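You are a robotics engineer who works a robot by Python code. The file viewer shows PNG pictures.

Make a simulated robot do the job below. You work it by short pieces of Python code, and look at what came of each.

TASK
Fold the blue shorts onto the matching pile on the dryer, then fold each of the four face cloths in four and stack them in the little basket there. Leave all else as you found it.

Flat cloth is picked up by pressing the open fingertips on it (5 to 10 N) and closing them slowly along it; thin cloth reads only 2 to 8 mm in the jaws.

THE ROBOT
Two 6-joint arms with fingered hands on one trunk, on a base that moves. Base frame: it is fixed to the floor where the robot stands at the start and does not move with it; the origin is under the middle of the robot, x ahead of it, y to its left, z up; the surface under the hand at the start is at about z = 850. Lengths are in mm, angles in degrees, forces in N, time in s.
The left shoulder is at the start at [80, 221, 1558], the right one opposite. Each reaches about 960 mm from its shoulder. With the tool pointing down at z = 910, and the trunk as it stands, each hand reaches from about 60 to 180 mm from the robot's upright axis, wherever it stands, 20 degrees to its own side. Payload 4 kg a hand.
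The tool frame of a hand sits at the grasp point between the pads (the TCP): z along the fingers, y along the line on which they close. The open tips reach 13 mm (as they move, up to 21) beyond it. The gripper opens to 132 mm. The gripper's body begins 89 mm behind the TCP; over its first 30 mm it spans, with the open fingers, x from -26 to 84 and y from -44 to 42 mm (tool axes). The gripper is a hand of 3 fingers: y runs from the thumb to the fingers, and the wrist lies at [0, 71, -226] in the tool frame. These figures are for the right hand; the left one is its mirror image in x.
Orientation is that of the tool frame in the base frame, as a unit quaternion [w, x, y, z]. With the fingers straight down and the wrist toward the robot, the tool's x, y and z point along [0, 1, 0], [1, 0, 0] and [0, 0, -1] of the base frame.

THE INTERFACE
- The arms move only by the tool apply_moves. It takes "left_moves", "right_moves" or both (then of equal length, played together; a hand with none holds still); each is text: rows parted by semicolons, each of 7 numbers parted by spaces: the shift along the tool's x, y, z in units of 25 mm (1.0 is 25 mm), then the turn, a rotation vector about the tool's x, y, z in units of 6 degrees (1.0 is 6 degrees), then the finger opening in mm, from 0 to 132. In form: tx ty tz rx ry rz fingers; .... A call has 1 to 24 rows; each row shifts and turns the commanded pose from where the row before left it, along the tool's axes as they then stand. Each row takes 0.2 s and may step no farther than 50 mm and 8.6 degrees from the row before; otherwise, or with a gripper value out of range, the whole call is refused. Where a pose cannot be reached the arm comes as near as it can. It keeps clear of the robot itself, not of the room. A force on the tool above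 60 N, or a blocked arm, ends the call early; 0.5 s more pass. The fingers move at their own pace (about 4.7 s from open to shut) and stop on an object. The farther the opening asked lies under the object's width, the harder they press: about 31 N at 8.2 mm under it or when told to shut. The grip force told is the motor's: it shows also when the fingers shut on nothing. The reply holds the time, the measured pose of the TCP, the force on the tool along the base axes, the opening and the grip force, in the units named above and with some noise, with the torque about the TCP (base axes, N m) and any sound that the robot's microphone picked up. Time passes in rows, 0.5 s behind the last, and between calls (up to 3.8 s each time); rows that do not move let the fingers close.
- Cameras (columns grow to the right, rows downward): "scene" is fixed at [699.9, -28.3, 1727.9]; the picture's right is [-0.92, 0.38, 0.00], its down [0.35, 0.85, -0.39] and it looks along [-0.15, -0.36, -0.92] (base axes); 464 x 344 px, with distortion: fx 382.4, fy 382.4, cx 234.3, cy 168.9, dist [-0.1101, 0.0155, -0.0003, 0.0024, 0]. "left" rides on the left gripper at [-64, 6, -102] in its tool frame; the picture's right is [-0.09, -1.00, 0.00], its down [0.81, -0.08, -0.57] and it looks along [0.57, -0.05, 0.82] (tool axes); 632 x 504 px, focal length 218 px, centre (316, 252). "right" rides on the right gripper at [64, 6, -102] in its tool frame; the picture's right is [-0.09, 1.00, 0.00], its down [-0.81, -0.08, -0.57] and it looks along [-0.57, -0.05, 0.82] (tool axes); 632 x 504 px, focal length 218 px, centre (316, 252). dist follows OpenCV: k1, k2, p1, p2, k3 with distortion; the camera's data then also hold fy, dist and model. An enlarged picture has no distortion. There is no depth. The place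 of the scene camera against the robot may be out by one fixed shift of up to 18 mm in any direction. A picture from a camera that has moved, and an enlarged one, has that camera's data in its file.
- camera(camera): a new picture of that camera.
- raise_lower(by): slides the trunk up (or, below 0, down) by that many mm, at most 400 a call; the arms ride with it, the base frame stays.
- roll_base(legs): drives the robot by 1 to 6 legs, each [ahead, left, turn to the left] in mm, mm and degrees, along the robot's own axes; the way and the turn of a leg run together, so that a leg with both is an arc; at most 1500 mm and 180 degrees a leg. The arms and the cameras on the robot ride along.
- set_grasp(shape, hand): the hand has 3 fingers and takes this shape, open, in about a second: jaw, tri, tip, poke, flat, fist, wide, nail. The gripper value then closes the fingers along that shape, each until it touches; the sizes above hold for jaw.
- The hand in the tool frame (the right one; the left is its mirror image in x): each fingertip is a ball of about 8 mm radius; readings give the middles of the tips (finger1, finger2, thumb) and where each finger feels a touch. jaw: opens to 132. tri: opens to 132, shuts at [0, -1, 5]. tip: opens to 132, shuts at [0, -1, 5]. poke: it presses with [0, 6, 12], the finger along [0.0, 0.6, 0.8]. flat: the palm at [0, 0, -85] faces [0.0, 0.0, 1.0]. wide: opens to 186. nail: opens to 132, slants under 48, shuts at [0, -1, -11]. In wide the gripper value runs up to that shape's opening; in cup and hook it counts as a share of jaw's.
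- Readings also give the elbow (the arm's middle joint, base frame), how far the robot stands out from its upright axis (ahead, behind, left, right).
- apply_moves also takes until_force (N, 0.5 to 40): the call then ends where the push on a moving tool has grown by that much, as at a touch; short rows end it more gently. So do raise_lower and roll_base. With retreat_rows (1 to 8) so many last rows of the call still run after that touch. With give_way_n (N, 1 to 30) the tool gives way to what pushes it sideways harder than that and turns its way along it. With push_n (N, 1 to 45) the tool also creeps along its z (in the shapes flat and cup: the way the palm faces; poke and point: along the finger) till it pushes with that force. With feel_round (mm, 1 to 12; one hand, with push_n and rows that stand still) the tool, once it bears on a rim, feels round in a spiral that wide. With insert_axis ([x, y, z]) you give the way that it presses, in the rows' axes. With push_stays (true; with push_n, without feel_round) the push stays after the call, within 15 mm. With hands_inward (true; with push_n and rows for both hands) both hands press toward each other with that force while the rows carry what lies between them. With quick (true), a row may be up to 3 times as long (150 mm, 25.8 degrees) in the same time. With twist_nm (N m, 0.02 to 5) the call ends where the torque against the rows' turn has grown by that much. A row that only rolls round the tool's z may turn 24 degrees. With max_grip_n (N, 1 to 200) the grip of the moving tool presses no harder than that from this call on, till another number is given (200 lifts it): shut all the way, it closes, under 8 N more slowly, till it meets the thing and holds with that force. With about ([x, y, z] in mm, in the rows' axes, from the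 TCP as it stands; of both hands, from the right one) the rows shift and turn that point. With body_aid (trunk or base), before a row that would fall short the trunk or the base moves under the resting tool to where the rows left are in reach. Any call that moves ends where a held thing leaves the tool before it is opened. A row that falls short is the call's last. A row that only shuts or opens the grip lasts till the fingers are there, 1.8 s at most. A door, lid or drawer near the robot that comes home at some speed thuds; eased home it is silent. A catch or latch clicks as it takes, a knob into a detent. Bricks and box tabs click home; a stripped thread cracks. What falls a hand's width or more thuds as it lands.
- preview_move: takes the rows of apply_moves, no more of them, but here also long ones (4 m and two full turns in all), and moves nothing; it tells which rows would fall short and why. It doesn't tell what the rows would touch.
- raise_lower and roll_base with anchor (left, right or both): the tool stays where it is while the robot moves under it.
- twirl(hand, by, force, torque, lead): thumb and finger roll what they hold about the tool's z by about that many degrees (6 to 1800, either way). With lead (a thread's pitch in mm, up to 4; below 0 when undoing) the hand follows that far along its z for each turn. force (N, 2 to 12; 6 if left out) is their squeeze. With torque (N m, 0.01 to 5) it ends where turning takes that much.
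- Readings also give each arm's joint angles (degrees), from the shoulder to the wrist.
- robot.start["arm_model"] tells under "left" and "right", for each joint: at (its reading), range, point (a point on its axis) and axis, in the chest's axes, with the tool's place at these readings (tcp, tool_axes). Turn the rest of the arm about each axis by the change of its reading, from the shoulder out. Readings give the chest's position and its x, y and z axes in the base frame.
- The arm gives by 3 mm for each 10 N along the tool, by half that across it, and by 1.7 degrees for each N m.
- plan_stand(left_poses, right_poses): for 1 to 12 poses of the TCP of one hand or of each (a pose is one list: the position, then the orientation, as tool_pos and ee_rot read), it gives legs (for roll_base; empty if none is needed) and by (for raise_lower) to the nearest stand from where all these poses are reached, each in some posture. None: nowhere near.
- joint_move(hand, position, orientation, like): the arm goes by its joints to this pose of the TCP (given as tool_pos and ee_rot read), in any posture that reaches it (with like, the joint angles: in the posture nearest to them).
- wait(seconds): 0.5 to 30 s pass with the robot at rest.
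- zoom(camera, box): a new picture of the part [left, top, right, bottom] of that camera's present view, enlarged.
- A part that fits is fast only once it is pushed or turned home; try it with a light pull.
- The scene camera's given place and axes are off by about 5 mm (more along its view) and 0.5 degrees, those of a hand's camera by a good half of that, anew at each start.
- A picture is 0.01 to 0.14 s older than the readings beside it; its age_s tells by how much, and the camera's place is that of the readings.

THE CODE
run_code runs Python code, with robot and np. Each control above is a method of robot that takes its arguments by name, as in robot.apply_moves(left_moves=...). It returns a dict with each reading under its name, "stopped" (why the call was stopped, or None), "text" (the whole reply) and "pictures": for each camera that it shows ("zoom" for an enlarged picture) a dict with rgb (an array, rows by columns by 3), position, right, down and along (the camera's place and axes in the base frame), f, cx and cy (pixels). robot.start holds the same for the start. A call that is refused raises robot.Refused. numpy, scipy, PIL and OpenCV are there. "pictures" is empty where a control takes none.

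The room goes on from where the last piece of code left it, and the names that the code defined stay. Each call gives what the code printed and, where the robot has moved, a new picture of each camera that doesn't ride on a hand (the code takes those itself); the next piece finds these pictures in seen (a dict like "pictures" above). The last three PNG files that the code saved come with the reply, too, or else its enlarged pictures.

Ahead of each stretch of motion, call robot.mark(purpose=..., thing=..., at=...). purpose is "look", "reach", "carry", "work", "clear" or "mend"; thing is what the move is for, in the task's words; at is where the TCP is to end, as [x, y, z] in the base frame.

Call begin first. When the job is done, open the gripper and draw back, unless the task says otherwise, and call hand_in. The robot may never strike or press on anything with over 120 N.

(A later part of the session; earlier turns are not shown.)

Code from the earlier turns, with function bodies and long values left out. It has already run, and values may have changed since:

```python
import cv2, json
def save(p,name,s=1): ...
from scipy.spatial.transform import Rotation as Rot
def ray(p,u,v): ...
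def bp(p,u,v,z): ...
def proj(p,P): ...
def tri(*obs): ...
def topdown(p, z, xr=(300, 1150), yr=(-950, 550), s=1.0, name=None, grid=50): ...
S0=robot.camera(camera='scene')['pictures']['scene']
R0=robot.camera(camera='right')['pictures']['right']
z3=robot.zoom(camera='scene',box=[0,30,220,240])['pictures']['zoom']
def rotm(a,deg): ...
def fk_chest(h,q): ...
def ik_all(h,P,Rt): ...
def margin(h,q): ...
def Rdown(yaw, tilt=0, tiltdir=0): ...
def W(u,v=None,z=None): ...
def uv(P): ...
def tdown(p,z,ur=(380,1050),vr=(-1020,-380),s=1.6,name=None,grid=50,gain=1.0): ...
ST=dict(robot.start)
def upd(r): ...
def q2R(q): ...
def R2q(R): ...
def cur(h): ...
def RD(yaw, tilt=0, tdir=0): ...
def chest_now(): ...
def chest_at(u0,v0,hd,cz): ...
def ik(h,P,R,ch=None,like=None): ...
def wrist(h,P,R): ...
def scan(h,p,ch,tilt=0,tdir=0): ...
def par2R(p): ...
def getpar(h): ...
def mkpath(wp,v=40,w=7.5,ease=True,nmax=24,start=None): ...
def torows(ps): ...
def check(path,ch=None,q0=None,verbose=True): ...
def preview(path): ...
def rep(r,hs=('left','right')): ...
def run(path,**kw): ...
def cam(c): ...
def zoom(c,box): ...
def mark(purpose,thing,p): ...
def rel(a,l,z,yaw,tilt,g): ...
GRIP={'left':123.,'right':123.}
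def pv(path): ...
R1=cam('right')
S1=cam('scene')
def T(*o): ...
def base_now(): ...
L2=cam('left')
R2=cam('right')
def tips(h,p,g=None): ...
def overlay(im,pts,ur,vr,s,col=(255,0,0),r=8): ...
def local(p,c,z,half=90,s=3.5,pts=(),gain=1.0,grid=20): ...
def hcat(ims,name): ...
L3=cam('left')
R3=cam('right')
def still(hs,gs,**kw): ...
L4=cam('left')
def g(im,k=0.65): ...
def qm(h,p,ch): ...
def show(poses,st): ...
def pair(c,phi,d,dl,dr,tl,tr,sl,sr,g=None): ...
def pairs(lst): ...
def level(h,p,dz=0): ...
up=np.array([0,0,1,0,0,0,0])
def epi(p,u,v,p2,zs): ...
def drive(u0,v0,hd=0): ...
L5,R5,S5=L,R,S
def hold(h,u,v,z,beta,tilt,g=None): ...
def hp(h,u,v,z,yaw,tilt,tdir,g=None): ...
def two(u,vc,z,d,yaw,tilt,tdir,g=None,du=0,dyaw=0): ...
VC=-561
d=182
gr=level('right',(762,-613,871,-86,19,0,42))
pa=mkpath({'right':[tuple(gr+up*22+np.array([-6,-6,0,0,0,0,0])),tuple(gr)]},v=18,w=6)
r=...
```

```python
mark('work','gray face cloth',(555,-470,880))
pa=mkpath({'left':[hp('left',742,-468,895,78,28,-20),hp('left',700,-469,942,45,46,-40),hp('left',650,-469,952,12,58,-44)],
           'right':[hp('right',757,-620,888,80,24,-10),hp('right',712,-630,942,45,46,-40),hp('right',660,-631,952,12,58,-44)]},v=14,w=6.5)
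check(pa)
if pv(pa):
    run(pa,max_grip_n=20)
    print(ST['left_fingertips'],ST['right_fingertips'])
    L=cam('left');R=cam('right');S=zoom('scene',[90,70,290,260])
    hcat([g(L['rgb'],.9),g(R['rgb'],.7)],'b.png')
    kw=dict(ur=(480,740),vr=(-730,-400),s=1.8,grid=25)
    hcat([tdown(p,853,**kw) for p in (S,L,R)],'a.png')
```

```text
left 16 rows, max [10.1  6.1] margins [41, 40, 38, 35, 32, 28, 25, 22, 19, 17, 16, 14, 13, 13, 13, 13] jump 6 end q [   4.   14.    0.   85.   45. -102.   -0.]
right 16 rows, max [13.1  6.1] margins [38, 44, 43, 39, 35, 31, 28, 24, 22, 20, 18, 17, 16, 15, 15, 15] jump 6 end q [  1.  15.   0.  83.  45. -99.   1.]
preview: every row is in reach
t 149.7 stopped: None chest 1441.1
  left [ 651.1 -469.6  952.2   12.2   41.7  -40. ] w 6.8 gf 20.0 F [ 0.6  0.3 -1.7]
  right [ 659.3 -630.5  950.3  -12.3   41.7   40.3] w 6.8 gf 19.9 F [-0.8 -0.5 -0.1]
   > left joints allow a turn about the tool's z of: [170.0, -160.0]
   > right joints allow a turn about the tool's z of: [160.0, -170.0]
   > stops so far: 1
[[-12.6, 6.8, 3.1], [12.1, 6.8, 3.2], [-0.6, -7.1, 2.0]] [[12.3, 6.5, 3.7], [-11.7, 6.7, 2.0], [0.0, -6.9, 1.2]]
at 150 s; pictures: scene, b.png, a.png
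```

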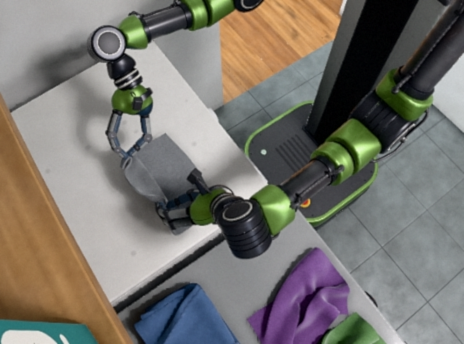

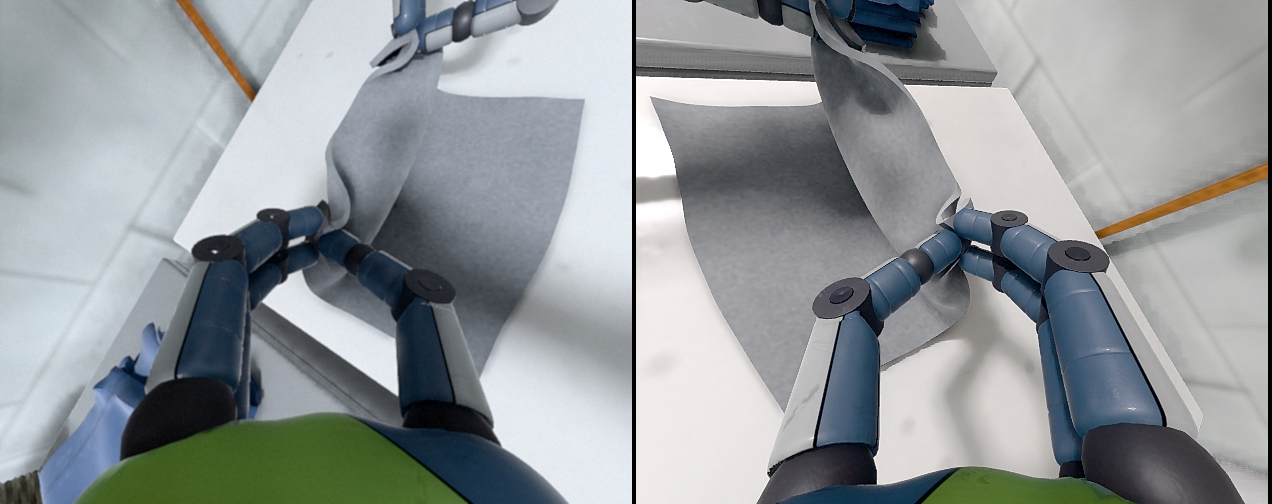

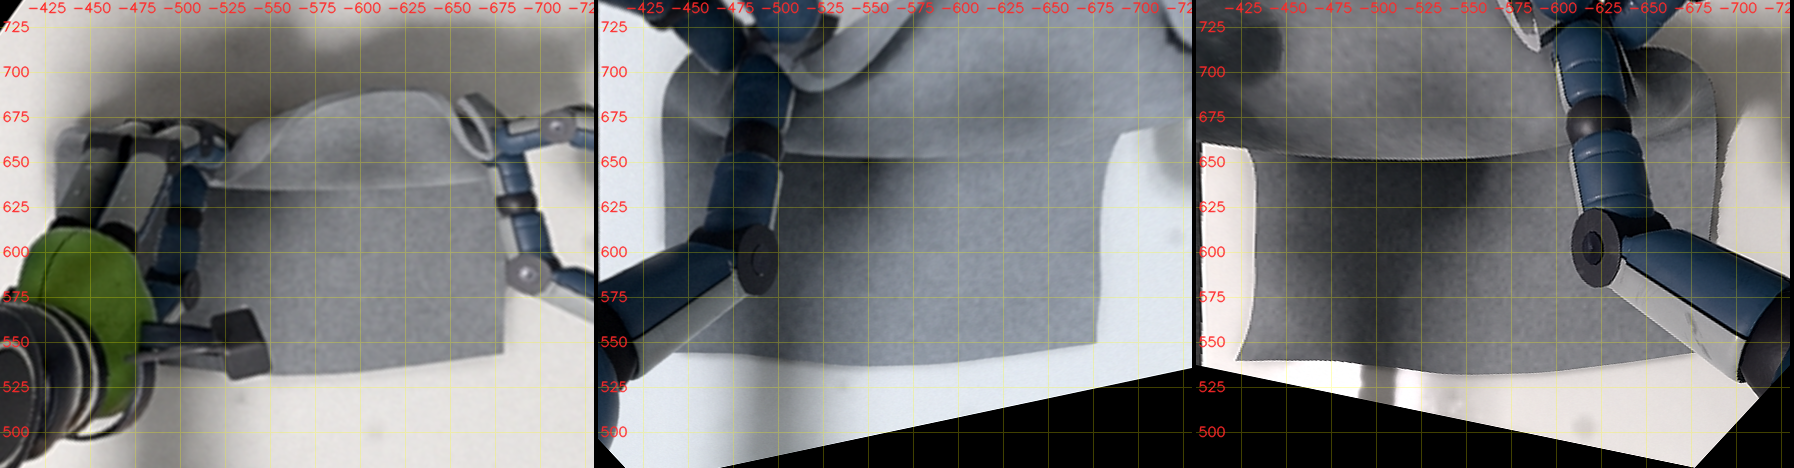

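```python
pa=mkpath({'left':[hp('left',602,-469,925,-22,52,-48),hp('left',560,-469,885,-50,41,-52)],
           'right':[hp('right',609,-631,925,-22,52,-48),hp('right',565,-632,885,-50,41,-52)]},v=14,w=6.5)
check(pa)
if pv(pa):
    run(pa)
    L=cam('left');R=cam('right');S=zoom('scene',[100,70,300,260])
    hcat([g(L['rgb'],.9),g(R['rgb'],.7)],'b.png')
    kw=dict(ur=(470,720),vr=(-730,-400),s=1.8,grid=25)
    hcat([tdown(p,855,**kw) for p in (S,L,R)],'a.png')
```

```text
left 12 rows, max [12.5  6.1] margins [13, 12, 11, 11, 10, 10, 11, 11, 12, 12, 13, 13] jump 5 end q [  -8.    4.    0.   97.    2. -102.  -43.]
right 12 rows, max [12.9  6.1] margins [15, 14, 13, 13, 12, 12, 12, 12, 12, 13, 13, 13] jump 4 end q [ -10.    5.    0.   96.    2. -101.  -40.]
preview: every row is in reach
t 152.6 stopped: None chest 1441.1
  left [ 560.4 -469.3  885.   -50.    25.5  -32.2] w 6.8 gf 19.9 F [-0.2 -1.3 -1.6]
  right [ 564.9 -632.3  884.6   50.1   25.4   32.1] w 6.8 gf 19.6 F [-0.3  0.8  0.2]
   > left joints allow a turn about the tool's z of: [110.0, -220.0]
   > right joints allow a turn about the tool's z of: [220.0, -120.0]
   > stops so far: 1
at 153 s; pictures: scene, b.png, a.png
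```

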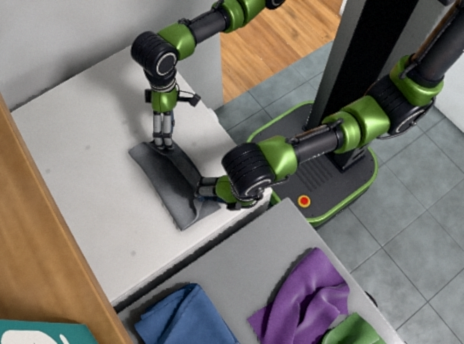

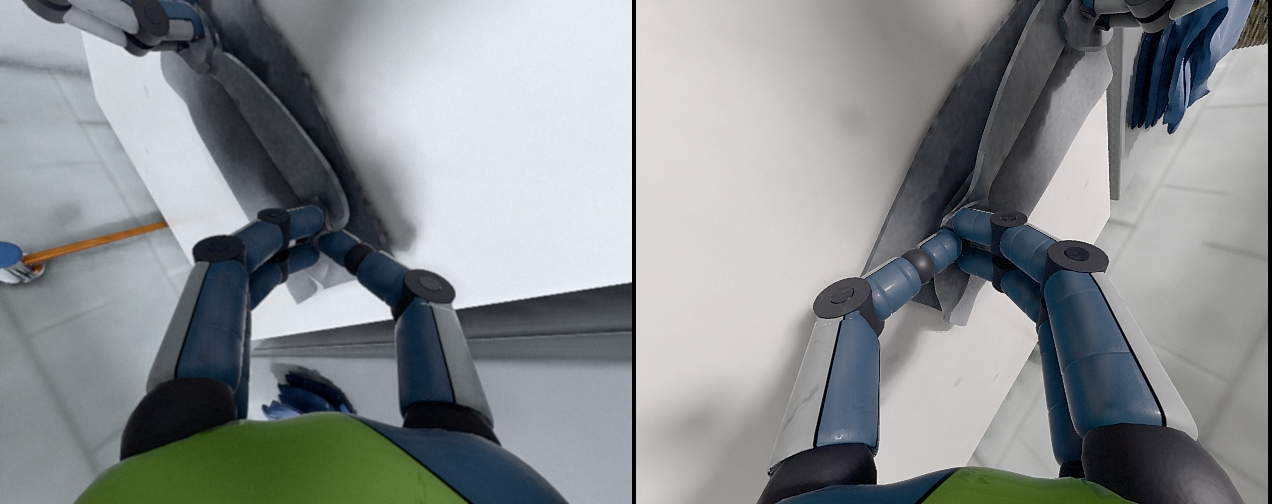

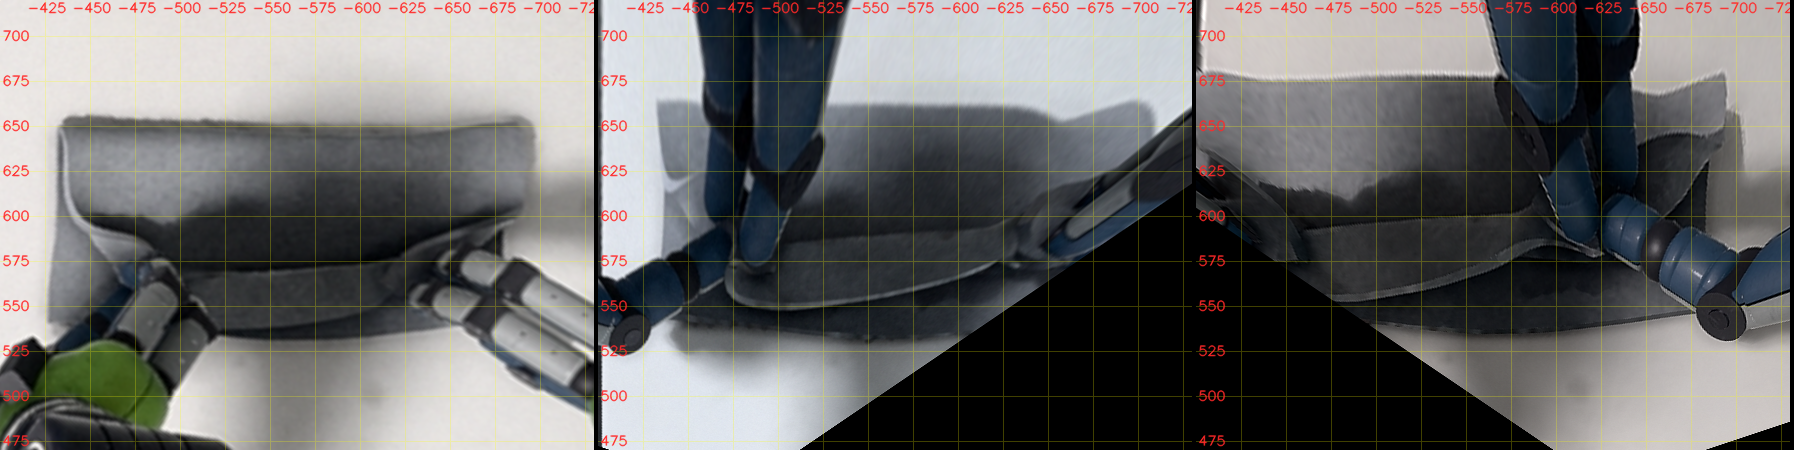

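```python
pa=mkpath({'left':[hp('left',566,-468,883,-50,41,-52)],'right':[hp('right',571,-633,883,-50,41,-52)]},v=10)
run(pa)
mark('clear','gray face cloth',(560,-500,960))
still(('left','right'),[24])
pa=mkpath({'left':[hp('left',540,-450,885,-50,40,-52,28),hp('left',515,-435,905,-42,40,-50,32),hp('left',530,-470,965,20,36,-30,50),hp('left',570,-545,955,88,24,0,62)],
           'right':[hp('right',545,-651,885,-50,40,-52,28),hp('right',520,-666,905,-42,40,-50,32),hp('right',520,-720,965,10,38,-35,36),hp('right',540,-760,985,55,32,-25,40)]},v=22,w=7.6)
check(pa)
if pv(pa):
    run(pa)
    L=cam('left');R=cam('right');S=zoom('scene',[100,70,300,260])
    hcat([g(L['rgb'],.9),g(R['rgb'],.7)],'b.png')
    kw=dict(ur=(470,720),vr=(-730,-400),s=1.8,grid=25)
    hcat([tdown(p,857,**kw) for p in (S,L,R)],'a.png')
```

```text
t 153.9 stopped: None chest 1441.1
  left [ 565.1 -468.4  882.9  -50.2   24.9  -32.8] w 6.8 gf 19.8 F [ 0.3 -1.4 -1.5]
  right [ 570.9 -633.1  883.2   49.8   25.3   32.7] w 6.8 gf 19.6 F [-1.   1.   0.2]
   > left joints allow a turn about the tool's z of: [110.0, -220.0]
   > right joints allow a turn about the tool's z of: [220.0, -120.0]
   > stops so far: 1
t 154.8 stopped: None chest 1441.1
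  left [ 565.3 -468.2  882.9  -50.1   24.9  -32.7] w 24.0 gf 0.0 F [-0.3 -0.  -1.5]
  right [ 571.1 -633.5  883.2   49.8   25.4   32.6] w 23.8 gf 0.0 F [-0.9 -0.5  0.1]
   > left_mean force: [0.03, -0.53, -1.48]
   > right_mean force: [-1.02, 0.07, 0.11]
   > left joints allow a turn about the tool's z of: [110.0, -220.0]
   > right joints allow a turn about the tool's z of: [220.0, -120.0]
   > stops so far: 1
left 22 rows, max [21.2  7.4] margins [13, 12, 10, 6, 1, -1, -3, -5, -5, -5, -3, -1, 1, 4, 8, 12, 17, 21, 26, 31, 34, 36] jump 9 end q [-20.   6.   0. 106.  31. -79. 102.]
right 22 rows, max [20.9  6.9] margins [13, 12, 10, 6, 2, 0, -3, -5, -6, -7, -8, -8, -8, -8, -8, -7, -6, -5, -4, -2, -1, -1] jump 6 end q [  13.    3.    0.  112.   50. -116.   53.]
preview: left hand would fall short: row 6, 7, 8, 9 (row 6: joint 5 at its end (1 is at the shoulder); short by 4.0 mm and 2.0 degrees; another posture of the arm reaches the last pose; with body_aid the robot looks for a place from which the rows are in reach)
right hand would fall short: row 7, 8, 9, 10, 11, 12, 13, 15 (row 7: joint 5 at its end (1 is at the shoulder); short by 13.0 mm and 7.0 degrees; the last pose is in reach with the trunk moved by 50.0 mm; with body_aid the robot looks for a place from which the rows are in reach)
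at 155 s; pictures: scene
```

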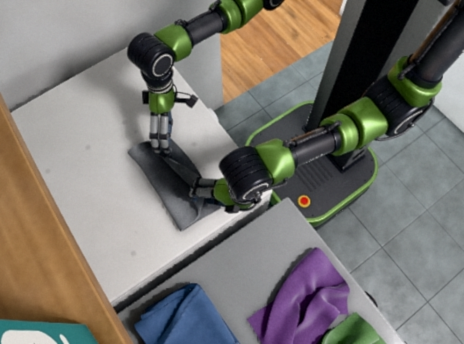

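```python
pa=mkpath({'left':[hp('left',540,-450,886,-50,42,-50,28),hp('left',515,-435,908,-42,48,-40,32),hp('left',535,-470,960,20,45,-20,50),hp('left',570,-545,955,88,24,0,62)],
           'right':[hp('right',545,-651,886,-50,42,-50,28),hp('right',520,-666,908,-42,48,-40,32),hp('right',535,-720,965,10,52,-22,36),hp('right',560,-760,1020,55,52,-12,40)]},v=22,w=7.6)
check(pa)
if pv(pa):
    run(pa)
    L=cam('left');R=cam('right');S=zoom('scene',[100,70,300,260])
    hcat([g(L['rgb'],.9),g(R['rgb'],.7)],'b.png')
    kw=dict(ur=(470,720),vr=(-730,-400),s=1.8,grid=25)
    hcat([tdown(p,857,**kw) for p in (S,L,R)],'a.png')
```

```text
left 22 rows, max [21.4  7.5] margins [13, 13, 15, 18, 15, 12, 9, 8, 7, 7, 9, 11, 14, 16, 19, 22, 25, 28, 30, 33, 35, 36] jump 9 end q [-20.   6.   0. 106.  31. -79. 102.]
right 22 rows, max [20.9  7.1] margins [14, 14, 15, 18, 17, 15, 14, 13, 12, 12, 11, 11, 10, 10, 11, 11, 12, 12, 13, 14, 15, 15] jump 6 end q [ 14.  -5.   0. 121.  47. -99.  39.]
preview: every row is in reach
t 159.8 stopped: None chest 1441.1
  left [ 569.9 -545.9  954.7   88.    24.1    0.1] w 61.2 gf 0.0 F [ 1.2 -0.2 -1.2]
  right [ 560.8 -760.4 1020.2  -54.8   50.5   10.8] w 37.8 gf 0.1 F [-1.4  0.3 -0.7]
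   > left joints allow a turn about the tool's z of: [60.0, -60.0]
   > right joints allow a turn about the tool's z of: [120.0, -220.0]
   > stops so far: 1
at 160 s; pictures: scene, b.png, a.png
```

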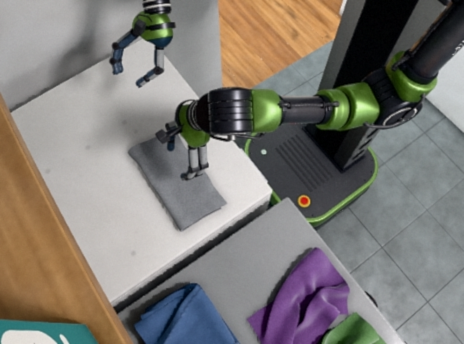

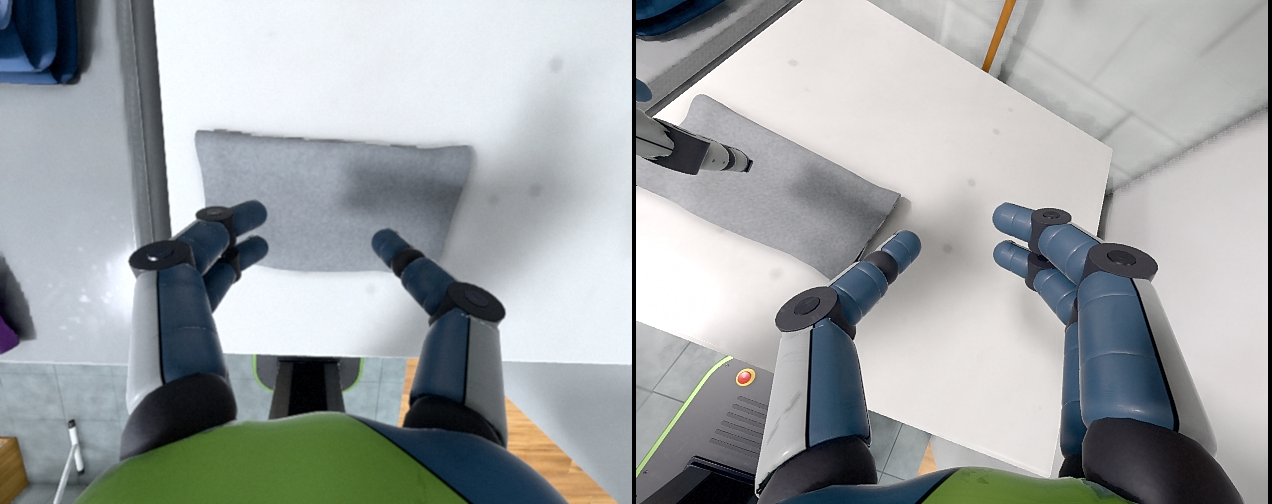

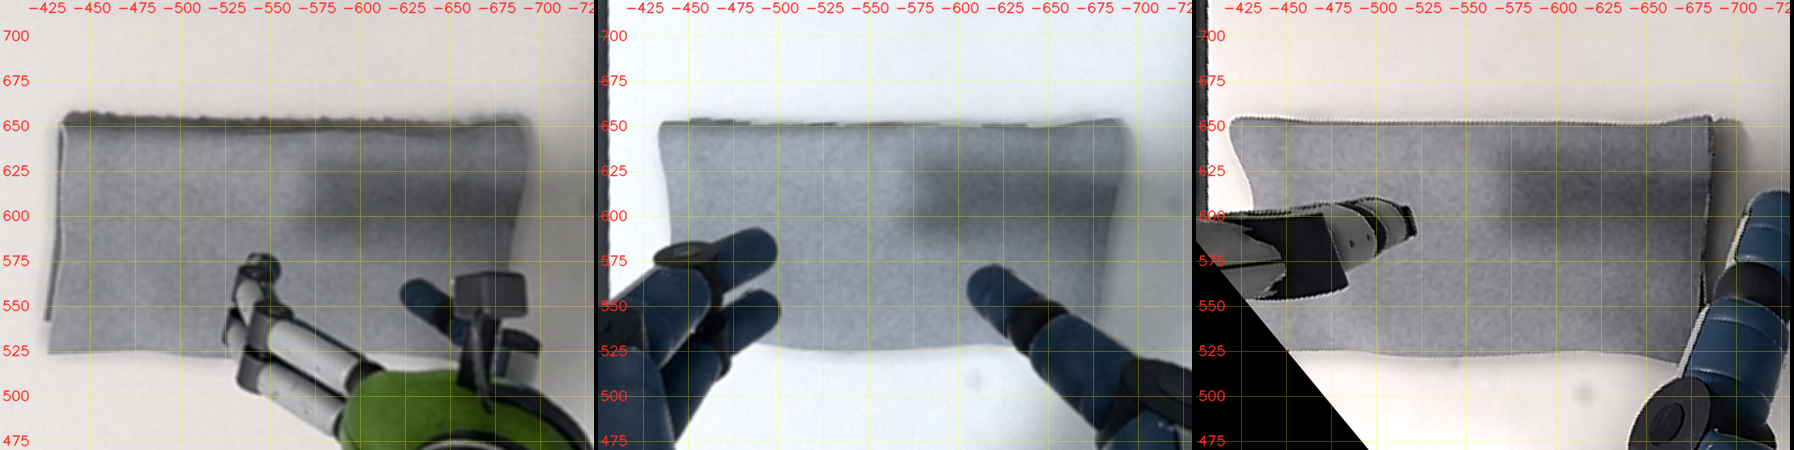

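```python
a=zoom('scene',[160,180,240,240]); b=zoom('scene',[120,115,200,175]); c=zoom('right',[140,170,290,300])
kw=dict(ur=(500,670),s=3.5,grid=10)
hcat([tdown(a,855,vr=(-520,-410),**kw),tdown(b,855,vr=(-710,-600),**kw),tdown(c,855,vr=(-710,-600),gain=1.4,**kw)],'a.png')
hcat([cv2.resize(a['rgb'],None,fx=1.45,fy=1.45),g(c['rgb'])],'b.png')
```

```text
at 160 s; pictures: a.png, b.png
```

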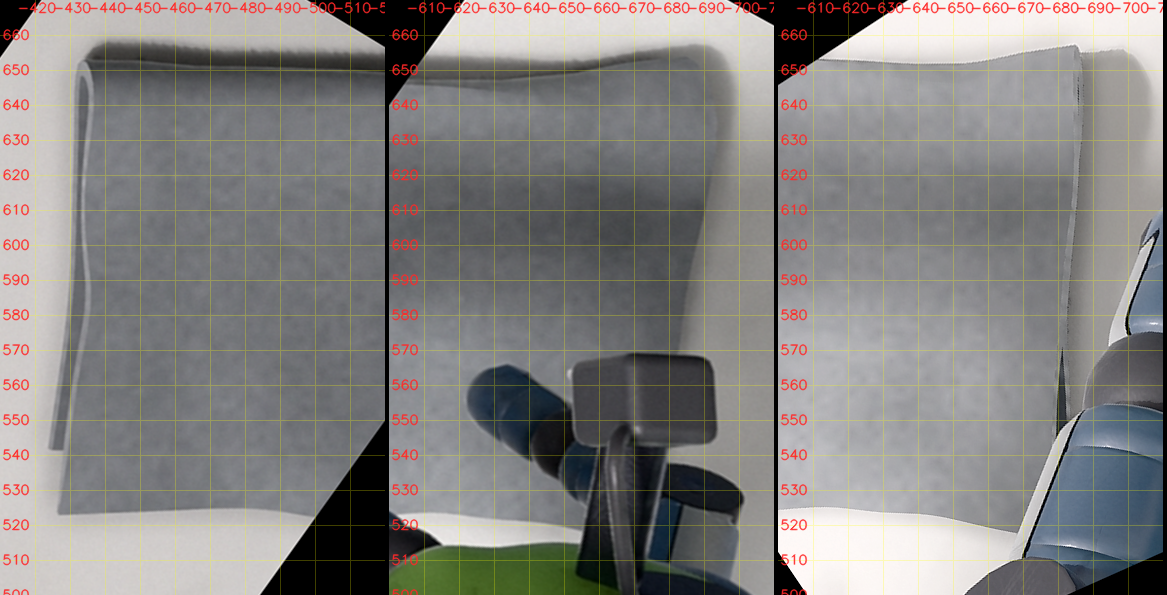

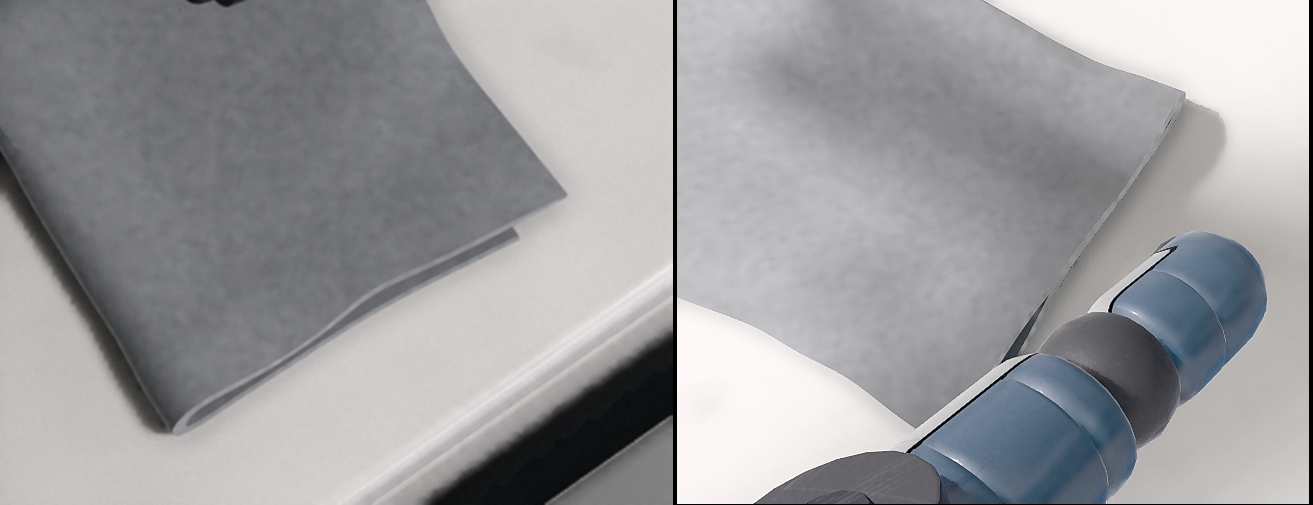

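```python
ims=[]
for h in ('left','right'):
    z=zoom(h,[230,170,430,300]); P,R_=cur(h); im=np.ascontiguousarray(g(z['rgb'],.8))
    for t in ST[h+'_fingertips']:
        X=P+R_@np.array(t); q=proj(z,X); dist=np.linalg.norm(X-z['position'])
        cv2.circle(im,(int(q[0]),int(q[1])),int(8*z['f']/dist),(255,0,0),1,cv2.LINE_AA)
    ims.append(im)
hcat(ims,'a.png')
```

```text
at 160 s; pictures: a.png
```

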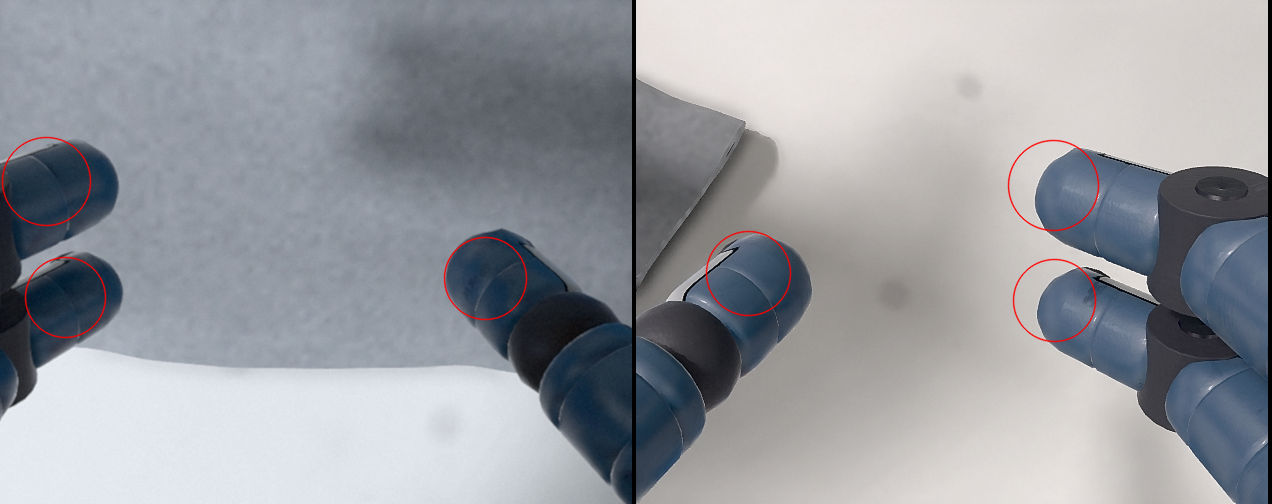

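```python
from scipy.optimize import least_squares
from scipy import ndimage as ndi
Sz=zoom('scene',[0,20,290,310]); Lc=cam('left'); Rc=cam('right')
kw=dict(ur=(400,980),vr=(-1000,-400),s=1.0,grid=0)
def enh(p):
    im=tdown(p,850,**kw).astype(float).mean(2); d=ndi.gaussian_filter(im,2.5)-ndi.gaussian_filter(im,12)
    return im,d
def spots(p,thr=-2.0):
    im,d=enh(p); mn=ndi.minimum_filter(d,21); mx=ndi.maximum_filter(np.abs(ndi.gaussian_filter(im,1)-ndi.gaussian_filter(im,12)),41)
    ys,xs=np.where((d==mn)&(d<thr)&(mx<32)&(im>110))
    out=[]
    for y,x in zip(ys,xs):
        if 8<y<570 and 8<x<590:
            w=np.clip(-d[y-6:y+7,x-6:x+7]+0.5*d[y,x],0,None); yy,xx=np.mgrid[-6:7,-6:7]
            out.append((980-(y+(w*yy).sum()/w.sum()),-400-(x+(w*xx).sum()/w.sum()),d[y,x]))
    return np.array(out).reshape(-1,3)
PICS={'S':(Sz,'scene'),'Sz3':(z3,'scene'),'S1':(S1,'scene'),'Lc':(Lc,'left'),'L2':(L2,'left'),'L3':(L3,'left'),'L4':(L4,'left'),'Rc':(Rc,'right'),'R0':(R0,'right'),'R1':(R1,'right'),'R2':(R2,'right'),'R3':(R3,'right'),'R5':(R5,'right')}
SP={k:spots(p) for k,(p,c) in PICS.items()}
for k,v in SP.items(): print(k,v.round(1).tolist())
```

```text
S [[968.1, -469.2, -7.1], [967.4, -562.7, -8.0], [967.3, -619.9, -5.9], [967.7, -668.1, -6.1], [967.3, -720.4, -6.5], [967.7, -757.9, -5.1], [968.6, -786.5, -3.5], [966.3, -502.6, -5.1], [966.1, -530.2, -7.9], [966.4, -684.6, -6.2], [964.7, -597.8, -6.1], [961.1, -801.6, -3.2], [933.2, -850.2, -4.2], [928.1, -782.0, -3.7], [924.2, -443.8, -3.7], [924.2, -629.0, -2.8], [923.9, -706.4, -2.4], [923.9, -731.4, -4.0], [921.1, -759.0, -6.6], [918.3, -498.9, -7.0], [917.7, -470.5, -3.7], [912.7, -667.3, -4.4], [912.1, -574.0, -4.9], [904.8, -534.3, -5.2], [904.2, -600.2, -6.1], [899.0, -617.9, -6.1], [895.4, -432.8, -7.9],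 [894.8, -680.2, -10.3], [894.3, -706.2, -8.4], [895.2, -789.0, -8.0], [894.1, -741.7, -4.8], [894.1, -834.4, -9.7], [894.1, -881.8, -7.3], [892.8, -981.8, -9.6], [876.8, -878.2, -9.3], [877.0, -889.8, -9.4], [873.7, -944.9, -12.8], [802.0, -774.8, -2.6], [769.9, -456.2, -14.9], [740.0, -495.6, -3.7], [731.4, -765.4, -16.2], [726.9, -924.7, -2.4], [698.0, -784.8, -3.0], [692.4, -770.1, -4.2], [674.3, -778.6, -3.4], [666.3, -753.2, -2.3], [666.0, -857.0, -2.2], [643.6, -785.9, -3.1], [638.7, -768.4, -2.9], [626.7, -901.4, -3.1], [618.3, -825.5, -2.5], [616.5, -774.1, -13.3], [615.6, -793.8, -3.9], [611.1, -511.9, -4.8], [606.3, -532.5, -3.1], [606.4, -805.0, -3.8], [605.1, -731.2, -11.8], [599.8, -750.2, -2.7], [598.8, -906.1, -7.7], [599.0, -489.7, -3.2], [594.8, -769.9, -2.8], [583.2, -826.1, -2.3], [563.8, -496.8, -4.6], [545.4, -743.0, -5.2], [533.2, -773.7, -2.0], [506.1, -762.6, -2.2], [477.5, -965.5, -2.1]]
Sz3 [[969.4, -789.5, -3.6], [967.5, -757.8, -4.8], [966.6, -676.3, -6.7], [967.2, -714.1, -6.3], [961.0, -801.7, -3.3], [934.6, -853.1, -4.2], [929.5, -870.6, -3.3], [921.2, -756.4, -6.6], [919.6, -727.4, -4.1], [905.8, -821.8, -6.1], [901.5, -734.1, -3.1], [898.7, -789.3, -5.3], [897.5, -853.2, -5.7], [896.1, -660.9, -6.2], [895.9, -706.4, -5.5], [895.5, -679.8, -8.0], [894.4, -906.3, -9.7], [893.5, -928.0, -11.0], [892.9, -953.4, -9.8], [892.3, -980.8, -9.7], [873.3, -941.7, -14.0], [873.1, -962.8, -12.1], [651.4, -517.8, -5.1], [651.0, -544.3, -4.3], [637.0, -542.9, -4.4], [498.9, -609.9, -12.4], [489.9, -570.4, -2.2], [455.3, -624.5, -3.8], [444.7, -733.4, -7.8]]
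S1 [[925.7, -443.3, -4.4], [895.2, -430.4, -7.0], [894.6, -458.9, -8.4], [894.2, -520.6, -6.6], [875.3, -456.8, -18.7], [874.6, -484.0, -20.3], [874.7, -519.0, -21.9], [874.7, -544.0, -24.1], [874.1, -927.8, -9.4], [874.1, -970.9, -9.8], [770.0, -456.5, -15.8], [739.0, -496.6, -4.1], [615.1, -542.7, -3.6], [600.5, -515.8, -3.8], [587.8, -546.8, -3.1], [573.7, -539.2, -3.1], [555.4, -504.4, -2.8], [518.7, -535.3, -5.1], [516.7, -416.2, -2.2], [498.8, -610.2, -10.4], [494.3, -463.0, -4.0], [492.4, -569.9, -2.6], [484.8, -514.4, -2.3], [467.4, -609.9, -2.8], [459.6, -688.8, -2.4], [444.6, -733.8, -6.6]]
Lc [[729.3, -759.5, -17.4], [684.3, -767.2, -5.1], [625.0, -589.2, -13.5], [619.1, -768.3, -16.4], [613.6, -801.0, -5.2], [608.1, -727.0, -12.4], [604.5, -521.9, -4.2], [598.6, -585.3, -16.9], [588.4, -773.9, -2.8], [578.2, -724.7, -2.1], [566.4, -533.7, -3.7], [560.9, -549.5, -3.1], [547.0, -765.5, -3.7], [527.7, -524.3, -22.4], [434.4, -640.8, -8.3], [418.6, -866.0, -22.6]]
L2 [[967.6, -768.1, -22.6], [967.9, -784.1, -23.8], [886.0, -498.3, -2.1], [808.7, -988.7, -9.6], [796.4, -987.6, -9.8], [768.3, -458.6, -5.1], [762.0, -987.7, -21.2], [718.2, -969.0, -3.2], [663.7, -989.2, -6.3], [634.1, -654.8, -2.1], [629.4, -694.1, -2.5], [622.8, -989.4, -9.5], [583.9, -989.4, -12.1], [535.0, -989.2, -14.5], [512.7, -989.8, -16.8], [466.6, -990.2, -21.2], [453.6, -728.1, -7.6], [443.7, -673.5, -4.3], [429.0, -696.7, -8.1], [416.6, -845.2, -13.8], [417.1, -883.8, -15.4], [416.4, -825.2, -13.2], [416.4, -904.1, -14.2]]
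L3 [[782.2, -984.1, -14.4], [747.4, -984.2, -16.2], [702.8, -984.6, -13.5], [524.2, -540.9, -6.6], [483.1, -986.9, -11.2], [464.4, -986.5, -9.3], [455.0, -730.6, -9.0], [433.4, -987.3, -10.8], [420.7, -728.0, -14.3], [420.1, -949.1, -14.0], [418.9, -867.1, -18.6]]
L4 [[726.6, -978.0, -19.8], [682.6, -978.8, -19.4], [464.7, -747.7, -11.7], [456.1, -766.6, -8.5]]
Rc [[923.2, -935.9, -2.2], [919.1, -736.2, -2.2], [917.0, -705.7, -2.2], [914.0, -773.5, -12.9], [903.3, -507.2, -2.2], [895.7, -545.1, -2.4], [856.5, -715.4, -2.2], [850.1, -767.5, -16.2], [803.2, -774.1, -2.5], [783.8, -707.9, -2.3], [769.0, -458.4, -18.4], [738.9, -498.1, -6.0], [732.9, -766.1, -17.2], [682.3, -776.2, -4.5], [611.9, -808.9, -4.7], [584.6, -783.7, -2.8], [582.0, -914.5, -9.3], [562.9, -573.8, -2.4], [560.6, -541.7, -2.8], [561.6, -590.1, -2.8], [547.9, -767.8, -3.5], [506.4, -869.8, -3.3], [490.1, -574.4, -2.1], [480.7, -965.7, -2.6], [476.7, -919.2, -2.1]]
R0 [[750.8, -436.9, -7.0], [606.8, -500.3, -8.4], [527.4, -440.9, -12.0], [523.5, -544.8, -7.2], [503.7, -620.6, -12.0], [498.6, -472.1, -2.8], [496.0, -579.8, -3.4], [475.6, -452.6, -5.5], [472.3, -472.4, -6.7], [471.9, -591.2, -2.1], [472.2, -620.9, -3.7], [465.2, -486.3, -7.2], [460.7, -638.3, -4.2], [449.7, -744.4, -9.5], [441.8, -444.4, -3.6], [412.5, -625.8, -10.5], [413.2, -847.7, -12.7]]
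R1 [[895.8, -437.6, -2.0], [767.5, -460.1, -16.7], [587.2, -410.8, -2.8], [578.5, -453.9, -3.5], [495.0, -468.0, -2.9], [477.2, -465.0, -2.1]]
R2 [[927.3, -494.3, -2.0], [900.6, -503.8, -2.1], [766.8, -456.9, -18.9], [736.9, -496.5, -5.9], [579.1, -446.8, -2.6], [569.2, -479.4, -2.1], [564.7, -426.1, -2.2], [553.0, -424.9, -2.1], [446.0, -732.8, -8.3]]
R3 [[775.0, -443.4, -18.5], [744.4, -484.5, -5.3], [466.0, -604.1, -2.5], [455.2, -618.1, -3.1], [452.2, -559.4, -2.7], [450.0, -533.3, -2.5], [445.8, -726.6, -7.1], [423.7, -762.3, -13.2]]
R5 [[770.8, -466.1, -16.4], [743.9, -438.4, -2.3], [728.8, -424.1, -2.6], [695.4, -434.3, -2.9], [642.9, -509.9, -7.0], [643.0, -553.0, -4.6], [565.6, -599.2, -4.3]]
at 160 s; pictures: 255_zoom.png
```

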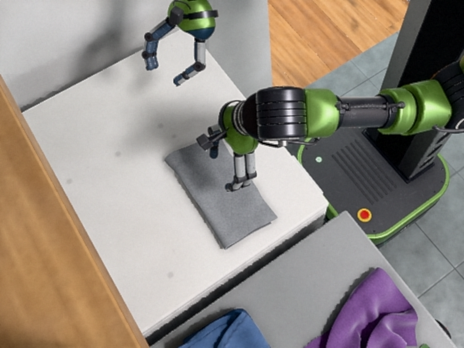

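```python
PT=np.array([(770,-456),(739.5,-496),(731.4,-765),(616.5,-774),(605,-731),(499,-610),(444.6,-733.6),(850,-765),(524,-540),(582,-912)])
OB=[('S',0,(769.9,-456.2)),('S',1,(740,-495.6)),('S',2,(731.4,-765.4)),('S',3,(616.5,-774.1)),('S',4,(605.1,-731.2)),('Sz3',5,(498.9,-609.9)),('Sz3',6,(444.7,-733.4)),
('Lc',2,(729.3,-759.5)),('Lc',3,(619.1,-768.3)),('Lc',4,(608.1,-727)),('L2',0,(768.3,-458.6)),('L2',6,(453.6,-728.1)),('L3',8,(524.2,-540.9)),('L3',6,(455,-730.6)),
('Rc',0,(769,-458.4)),('Rc',1,(738.9,-498.1)),('Rc',2,(732.9,-766.1)),('R0',5,(503.7,-620.6)),('R0',6,(449.7,-744.4)),('R0',8,(523.5,-544.8)),('R1',0,(767.5,-460.1)),
('R2',0,(766.8,-456.9)),('R2',1,(736.9,-496.5)),('R2',6,(446,-732.8)),('R3',0,(775,-443.4)),('R3',1,(744.4,-484.5)),('R3',6,(445.8,-726.6)),('R5',0,(770.8,-466.1))]
# mount frames: the camera's own un-zoomed axes; corrections kept in those axes
obs=[]
for k,i,xy in OB:
    p,c=PICS[k]; X=W(xy[0],xy[1],850); d=X-p['position']; obs.append((c,p if k not in('S','Sz3') else S0,i,d/np.linalg.norm(d)))
def camR(p): return np.stack([p['right'],p['down'],p['along']],1)
zl=zoom('left',[230,170,430,300]); zr=zoom('right',[230,170,430,300])
fo=[]
for h,z,pc,px in [('left',zl,Lc,[(74,184),(82,294),(485,272)]),('right',zr,Rc,[(444,195),(443,307),(133,280)])]:
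    P,R_=cur(h)
    for t,q in zip(ST[h+'_fingertips'],px): fo.append((h,pc,P+R_@np.array(t),ray(z,*q)[1]))
CI={'left':0,'right':1,'scene':2}
def resid(x):
    C=x[:18].reshape(3,6); Q=x[18:].reshape(-1,2); r=[]
    def e(c,p,X,d,sig):
        Rm=camR(p); o=p['position']+Rm@C[CI[c],:3]; dd=Rm@Rot.from_rotvec(np.radians(C[CI[c],3:])).as_matrix()@Rm.T@d
        w=X-o; n=np.linalg.norm(w); return np.cross(w/n,dd)/(sig/n+0.002)
    for c,p,i,d in obs: r+=list(e(c,p,W(Q[i,0],Q[i,1],850),d,0.6))
    for c,p,X,d in fo: r+=list(e(c,p,X,d,0.8))
    r+=list((C[:2]/np.array([3,3,4,.35,.35,.35])).ravel())+list(C[2]/np.array([10,10,12,.5,.5,.5]))+list(((Q-PT)/30).ravel())
    return np.array(r)
x0=np.r_[np.zeros(18),PT.ravel()]
sol=least_squares(resid,x0,loss='soft_l1'); CAL=sol.x[:18].reshape(3,6)
print(CAL.round(2)); print(sol.x[18:].reshape(-1,2).round(1)); print(np.linalg.norm(resid(x0)[:3*34].reshape(-1,3),axis=1).round(1)); print(np.linalg.norm(resid(sol.x)[:3*34].reshape(-1,3),axis=1).round(1))
```

```text
[[-2.64  0.55 -4.69 -0.18  0.3   0.05]
 [-3.73 -1.58  3.75  0.13  0.2   0.01]
 [-3.17 -0.84 14.19 -0.03 -0.12 -0.18]]
[[ 768.7 -459.2]
 [ 739.2 -498.2]
 [ 732.4 -763.2]
 [ 619.4 -772.7]
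 [ 608.1 -730.2]
 [ 502.5 -611.9]
 [ 450.6 -732.5]
 [ 850.  -765. ]
 [ 521.7 -538.2]
 [ 582.  -912. ]]
[0.1 0.3 0.1 0.1 0.1 0.  0.1 3.1 4.  3.8 2.  5.  0.9 7.1 1.1 1.1 1.2 5.9 5.2 2.4 2.9 1.8 1.6 1.  2.1 2.2 4.  5.4 4.3 2.8 1.2 4.5 4.3 3.6]
[0.2 0.3 0.2 0.1 0.2 0.2 0.3 0.1 0.1 0.1 0.4 0.6 0.1 0.6 0.4 0.5 0.2 0.2 0.3 0.2 0.4 0.2 0.2 0.  0.3 0.3 0.3 0.4 1.4 0.2 0.6 0.4 0.7 1.3]
at 160 s; pictures: 258_zoom.png, 259_zoom.png
```

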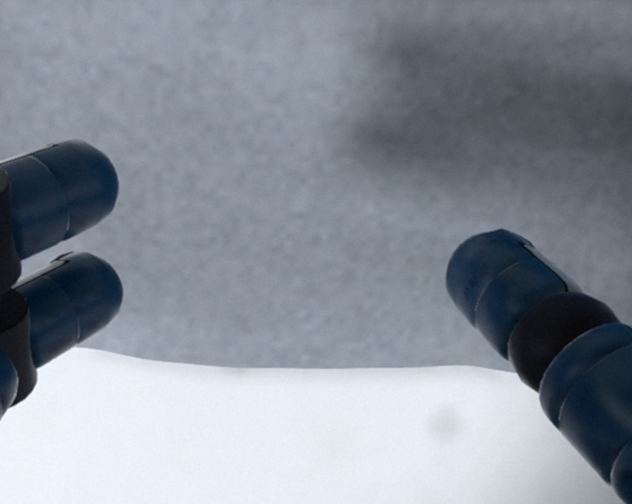

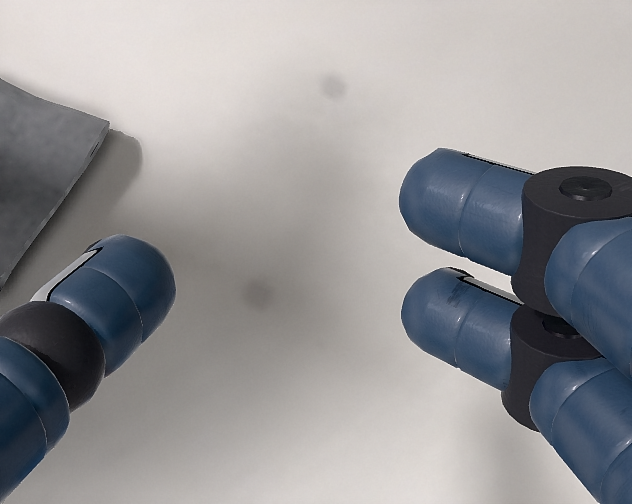

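```python
RCT={'left':cur('left')[1].T@camR(Lc),'right':cur('right')[1].T@camR(Rc)}
def fix(p,c,Rm=None):
    p=dict(p)
    if Rm is None: Rm=camR(S0) if c=='scene' else cur(c)[1]@RCT[c]
    k=CAL[CI[c]]; dR=Rm@Rot.from_rotvec(np.radians(k[3:])).as_matrix()@np.linalg.inv(Rm)
    p['position']=p['position']+Rm@k[:3]
    for a in('right','down','along'): p[a]=dR@p[a]
    return p
def cam(c): return fix(robot.camera(camera=c)['pictures'][c],c)
def zoom(c,box): return fix(robot.zoom(camera=c,box=[int(x) for x in box])['pictures']['zoom'],c)
def zat(c,P,half):
    """enlarged picture round a room point; half in mm"""
    p=cam(c); X=W(P); q=proj(p,X); r=half*p['f']/max(40,(X-p['position'])@p['along']); H,Wd=p['rgb'].shape[:2]
    box=[max(0,q[0]-r*1.25),max(0,q[1]-r),min(Wd,q[0]+r*1.25),min(H,q[1]+r)]
    if box[2]-box[0]<20 or box[3]-box[1]<20: return p
    return zoom(c,box)
gl=level('left',(527,-459,870,103,4,0,32)); gr=level('right',(528,-648,870,-102,4,0,32))
for h,p in(('left',gl),('right',gr)): print(h,p.round(1),[uv(t).round().tolist() for t in tips(h,p)])
mark('mend','gray face cloth',gr)
pa=mkpath({'left':[(535,-475,935,100,14,0,38),tuple(gl+up*32)],'right':[(535,-680,960,-85,26,2,34),tuple(gr+up*32)]},v=24,w=7)
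check(pa); pv(pa)
Sa=zat('scene',(560,-560,855),170)
kw=dict(ur=(490,670),vr=(-710,-410),s=3,grid=10)
im=tdown(Sa,854,**kw); overlay(im,tips('left',gl)+tips('right',gr),kw['ur'],kw['vr'],3,r=3)
im2=tdown(cam('left'),854,**kw); overlay(im2,tips('left',gl)+tips('right',gr),kw['ur'],kw['vr'],3,r=3)
hcat([im,im2],'a.png')
```

```text
left [ 527.  -459.   870.   103.     3.3    3.    32. ] [[510.0, -438.0, 865.0], [534.0, -433.0, 867.0], [533.0, -482.0, 865.0]]
right [ 528.  -648.   870.  -102.     3.4   -2.9   32. ] [[535.0, -674.0, 867.0], [512.0, -669.0, 865.0], [533.0, -625.0, 865.0]]
left 12 rows, max [16.5  2.9] margins [36, 35, 35, 34, 33, 32, 31, 30, 29, 28, 27, 27] jump 2 end q [ -9.   4.   0. 102.  33. -87. 115.]
right 12 rows, max [18.7  6.6] margins [16, 17, 20, 22, 24, 25, 26, 27, 28, 28, 28, 28] jump 8 end q [-11.   5.   0. 101.  33. -87. 115.]
preview: every row is in reach
at 160 s; pictures: scene, a.png
```

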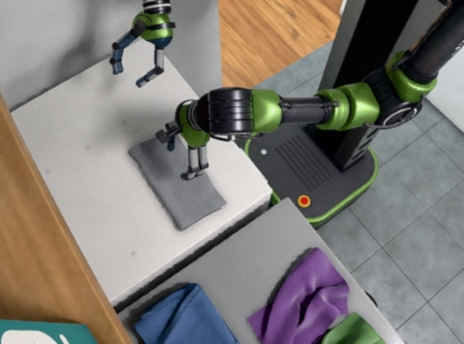

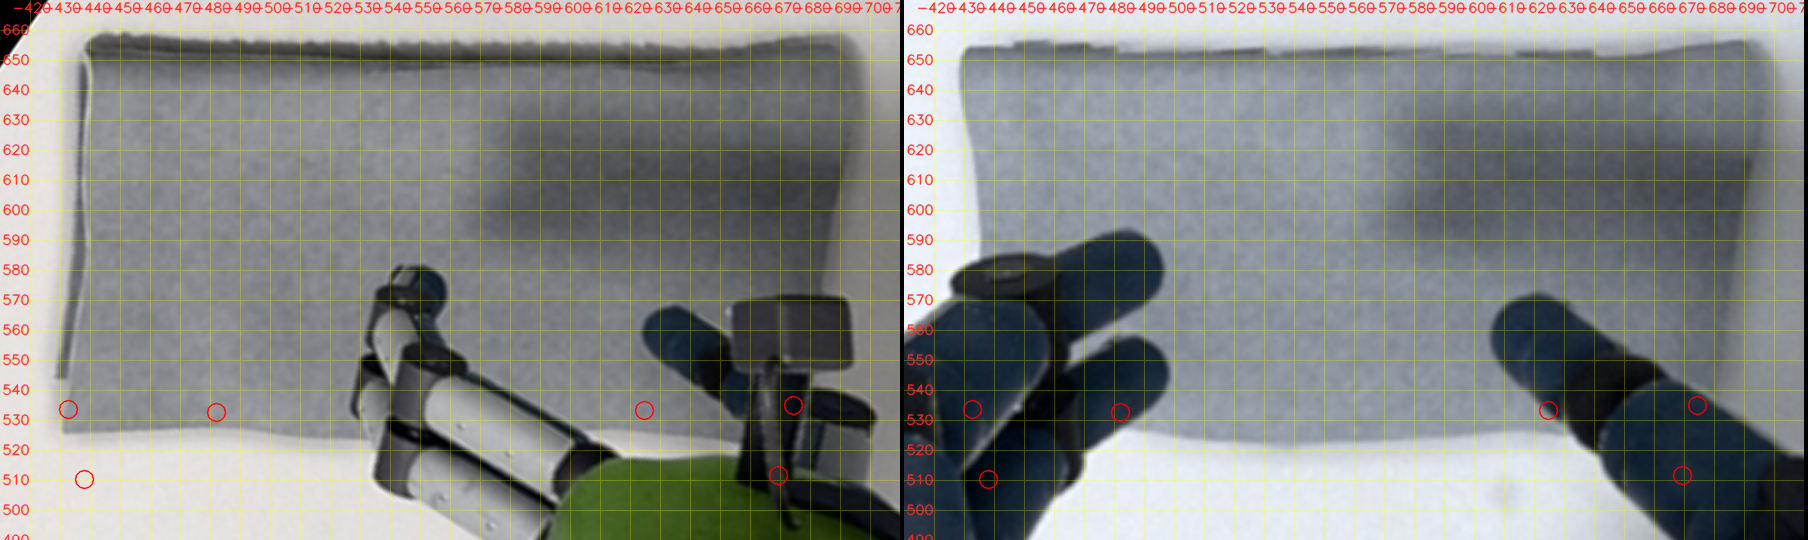

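```python
gl=level('left',(527,-461,869,103,0,0,32)); gr=level('right',(527,-648,869,-103,0,0,32))
pa=mkpath({'left':[(535,-478,935,100,12,0,38),tuple(gl+up*25),tuple(gl)],'right':[(535,-680,955,-85,24,2,34),tuple(gr+up*25),tuple(gr)]},v=22,w=7)
def pinch(hs,g0,keep=1.0,wait=4,push=6,grip=20,step=7):
    """press, then shut; keep=1: the thumb stands still, 0: the middle stands still"""
    gs=list(np.arange(g0-step,0,-step))+[0]; rows=['0 0 0 0 0 0 %.1f'%g0]*wait; prev=g0
    for x in gs:
        rows.append('0 %.4f 0 0 0 0 %.1f'%(-keep*(prev-x)/2/25,x)); prev=x
    rows+=['0 0 0 0 0 0 0']*2
    r=robot.apply_moves(**{h+'_moves':'; '.join(rows) for h in hs},push_n=push,max_grip_n=grip)
    for h in hs: GRIP[h]=0.
    rep(r,hs); print([ST[h+'_fingertips'] for h in hs]); return r
check(pa)
if pv(pa):
    run(pa)
    pinch(('left','right'),32,keep=1.0,step=6)
    hcat([g(zoom('left',[170,110,470,350])['rgb'],.8),g(zoom('right',[170,110,470,350])['rgb'],.7)],'b.png')
```

```text
left 14 rows, max [16.3  3. ] margins [36, 35, 34, 33, 32, 31, 30, 29, 27, 26, 25, 26, 28, 29] jump 3 end q [ -8.   6.   0.  94.  36. -85. 113.]
right 14 rows, max [20.6  6.6] margins [16, 17, 19, 21, 22, 24, 25, 25, 25, 25, 25, 27, 29, 30] jump 8 end q [ -9.   6.   0.  94.  36. -84. 114.]
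preview: every row is in reach
t 163.0 stopped: None chest 1441.2
  left [ 527.1 -460.1  869.6  102.8   -0.2    1.1] w 31.8 gf 0.0 F [0.1 0.1 0.6]
  right [ 527.3 -647.5  869.5 -103.1    0.1   -1.3] w 30.8 gf 0.1 F [-0.5  0.4  1.9]
   > left joints allow a turn about the tool's z of: [50.0, -50.0]
   > right joints allow a turn about the tool's z of: [50.0, -50.0]
   > stops so far: 1
t 166.0 stopped: None chest 1441.1
  left [ 530.7 -475.7  864.5  102.9   -0.1    1.3] w 7.2 gf 20.3 F [-1.4  2.2  7.4]
  right [ 531.3 -631.5  865.5 -103.1    0.3   -1.2] w 0.0 gf 20.3 F [-0.6 -1.1  5.8]
   > left_mean force: [-1.41, 1.75, 6.72]
   > right_mean force: [-0.29, -1.65, 7.13]
   > left joints allow a turn about the tool's z of: [50.0, -50.0]
   > right joints allow a turn about the tool's z of: [50.0, -50.0]
   > stops so far: 1
[[[-11.9, 8.9, 3.6], [12.3, 4.7, 1.2], [-0.2, -3.0, -0.3]], [[11.8, 2.4, 3.9], [-12.1, 2.5, 4.4], [0.3, -2.1, 2.8]]]
at 166 s; pictures: scene, b.png
```

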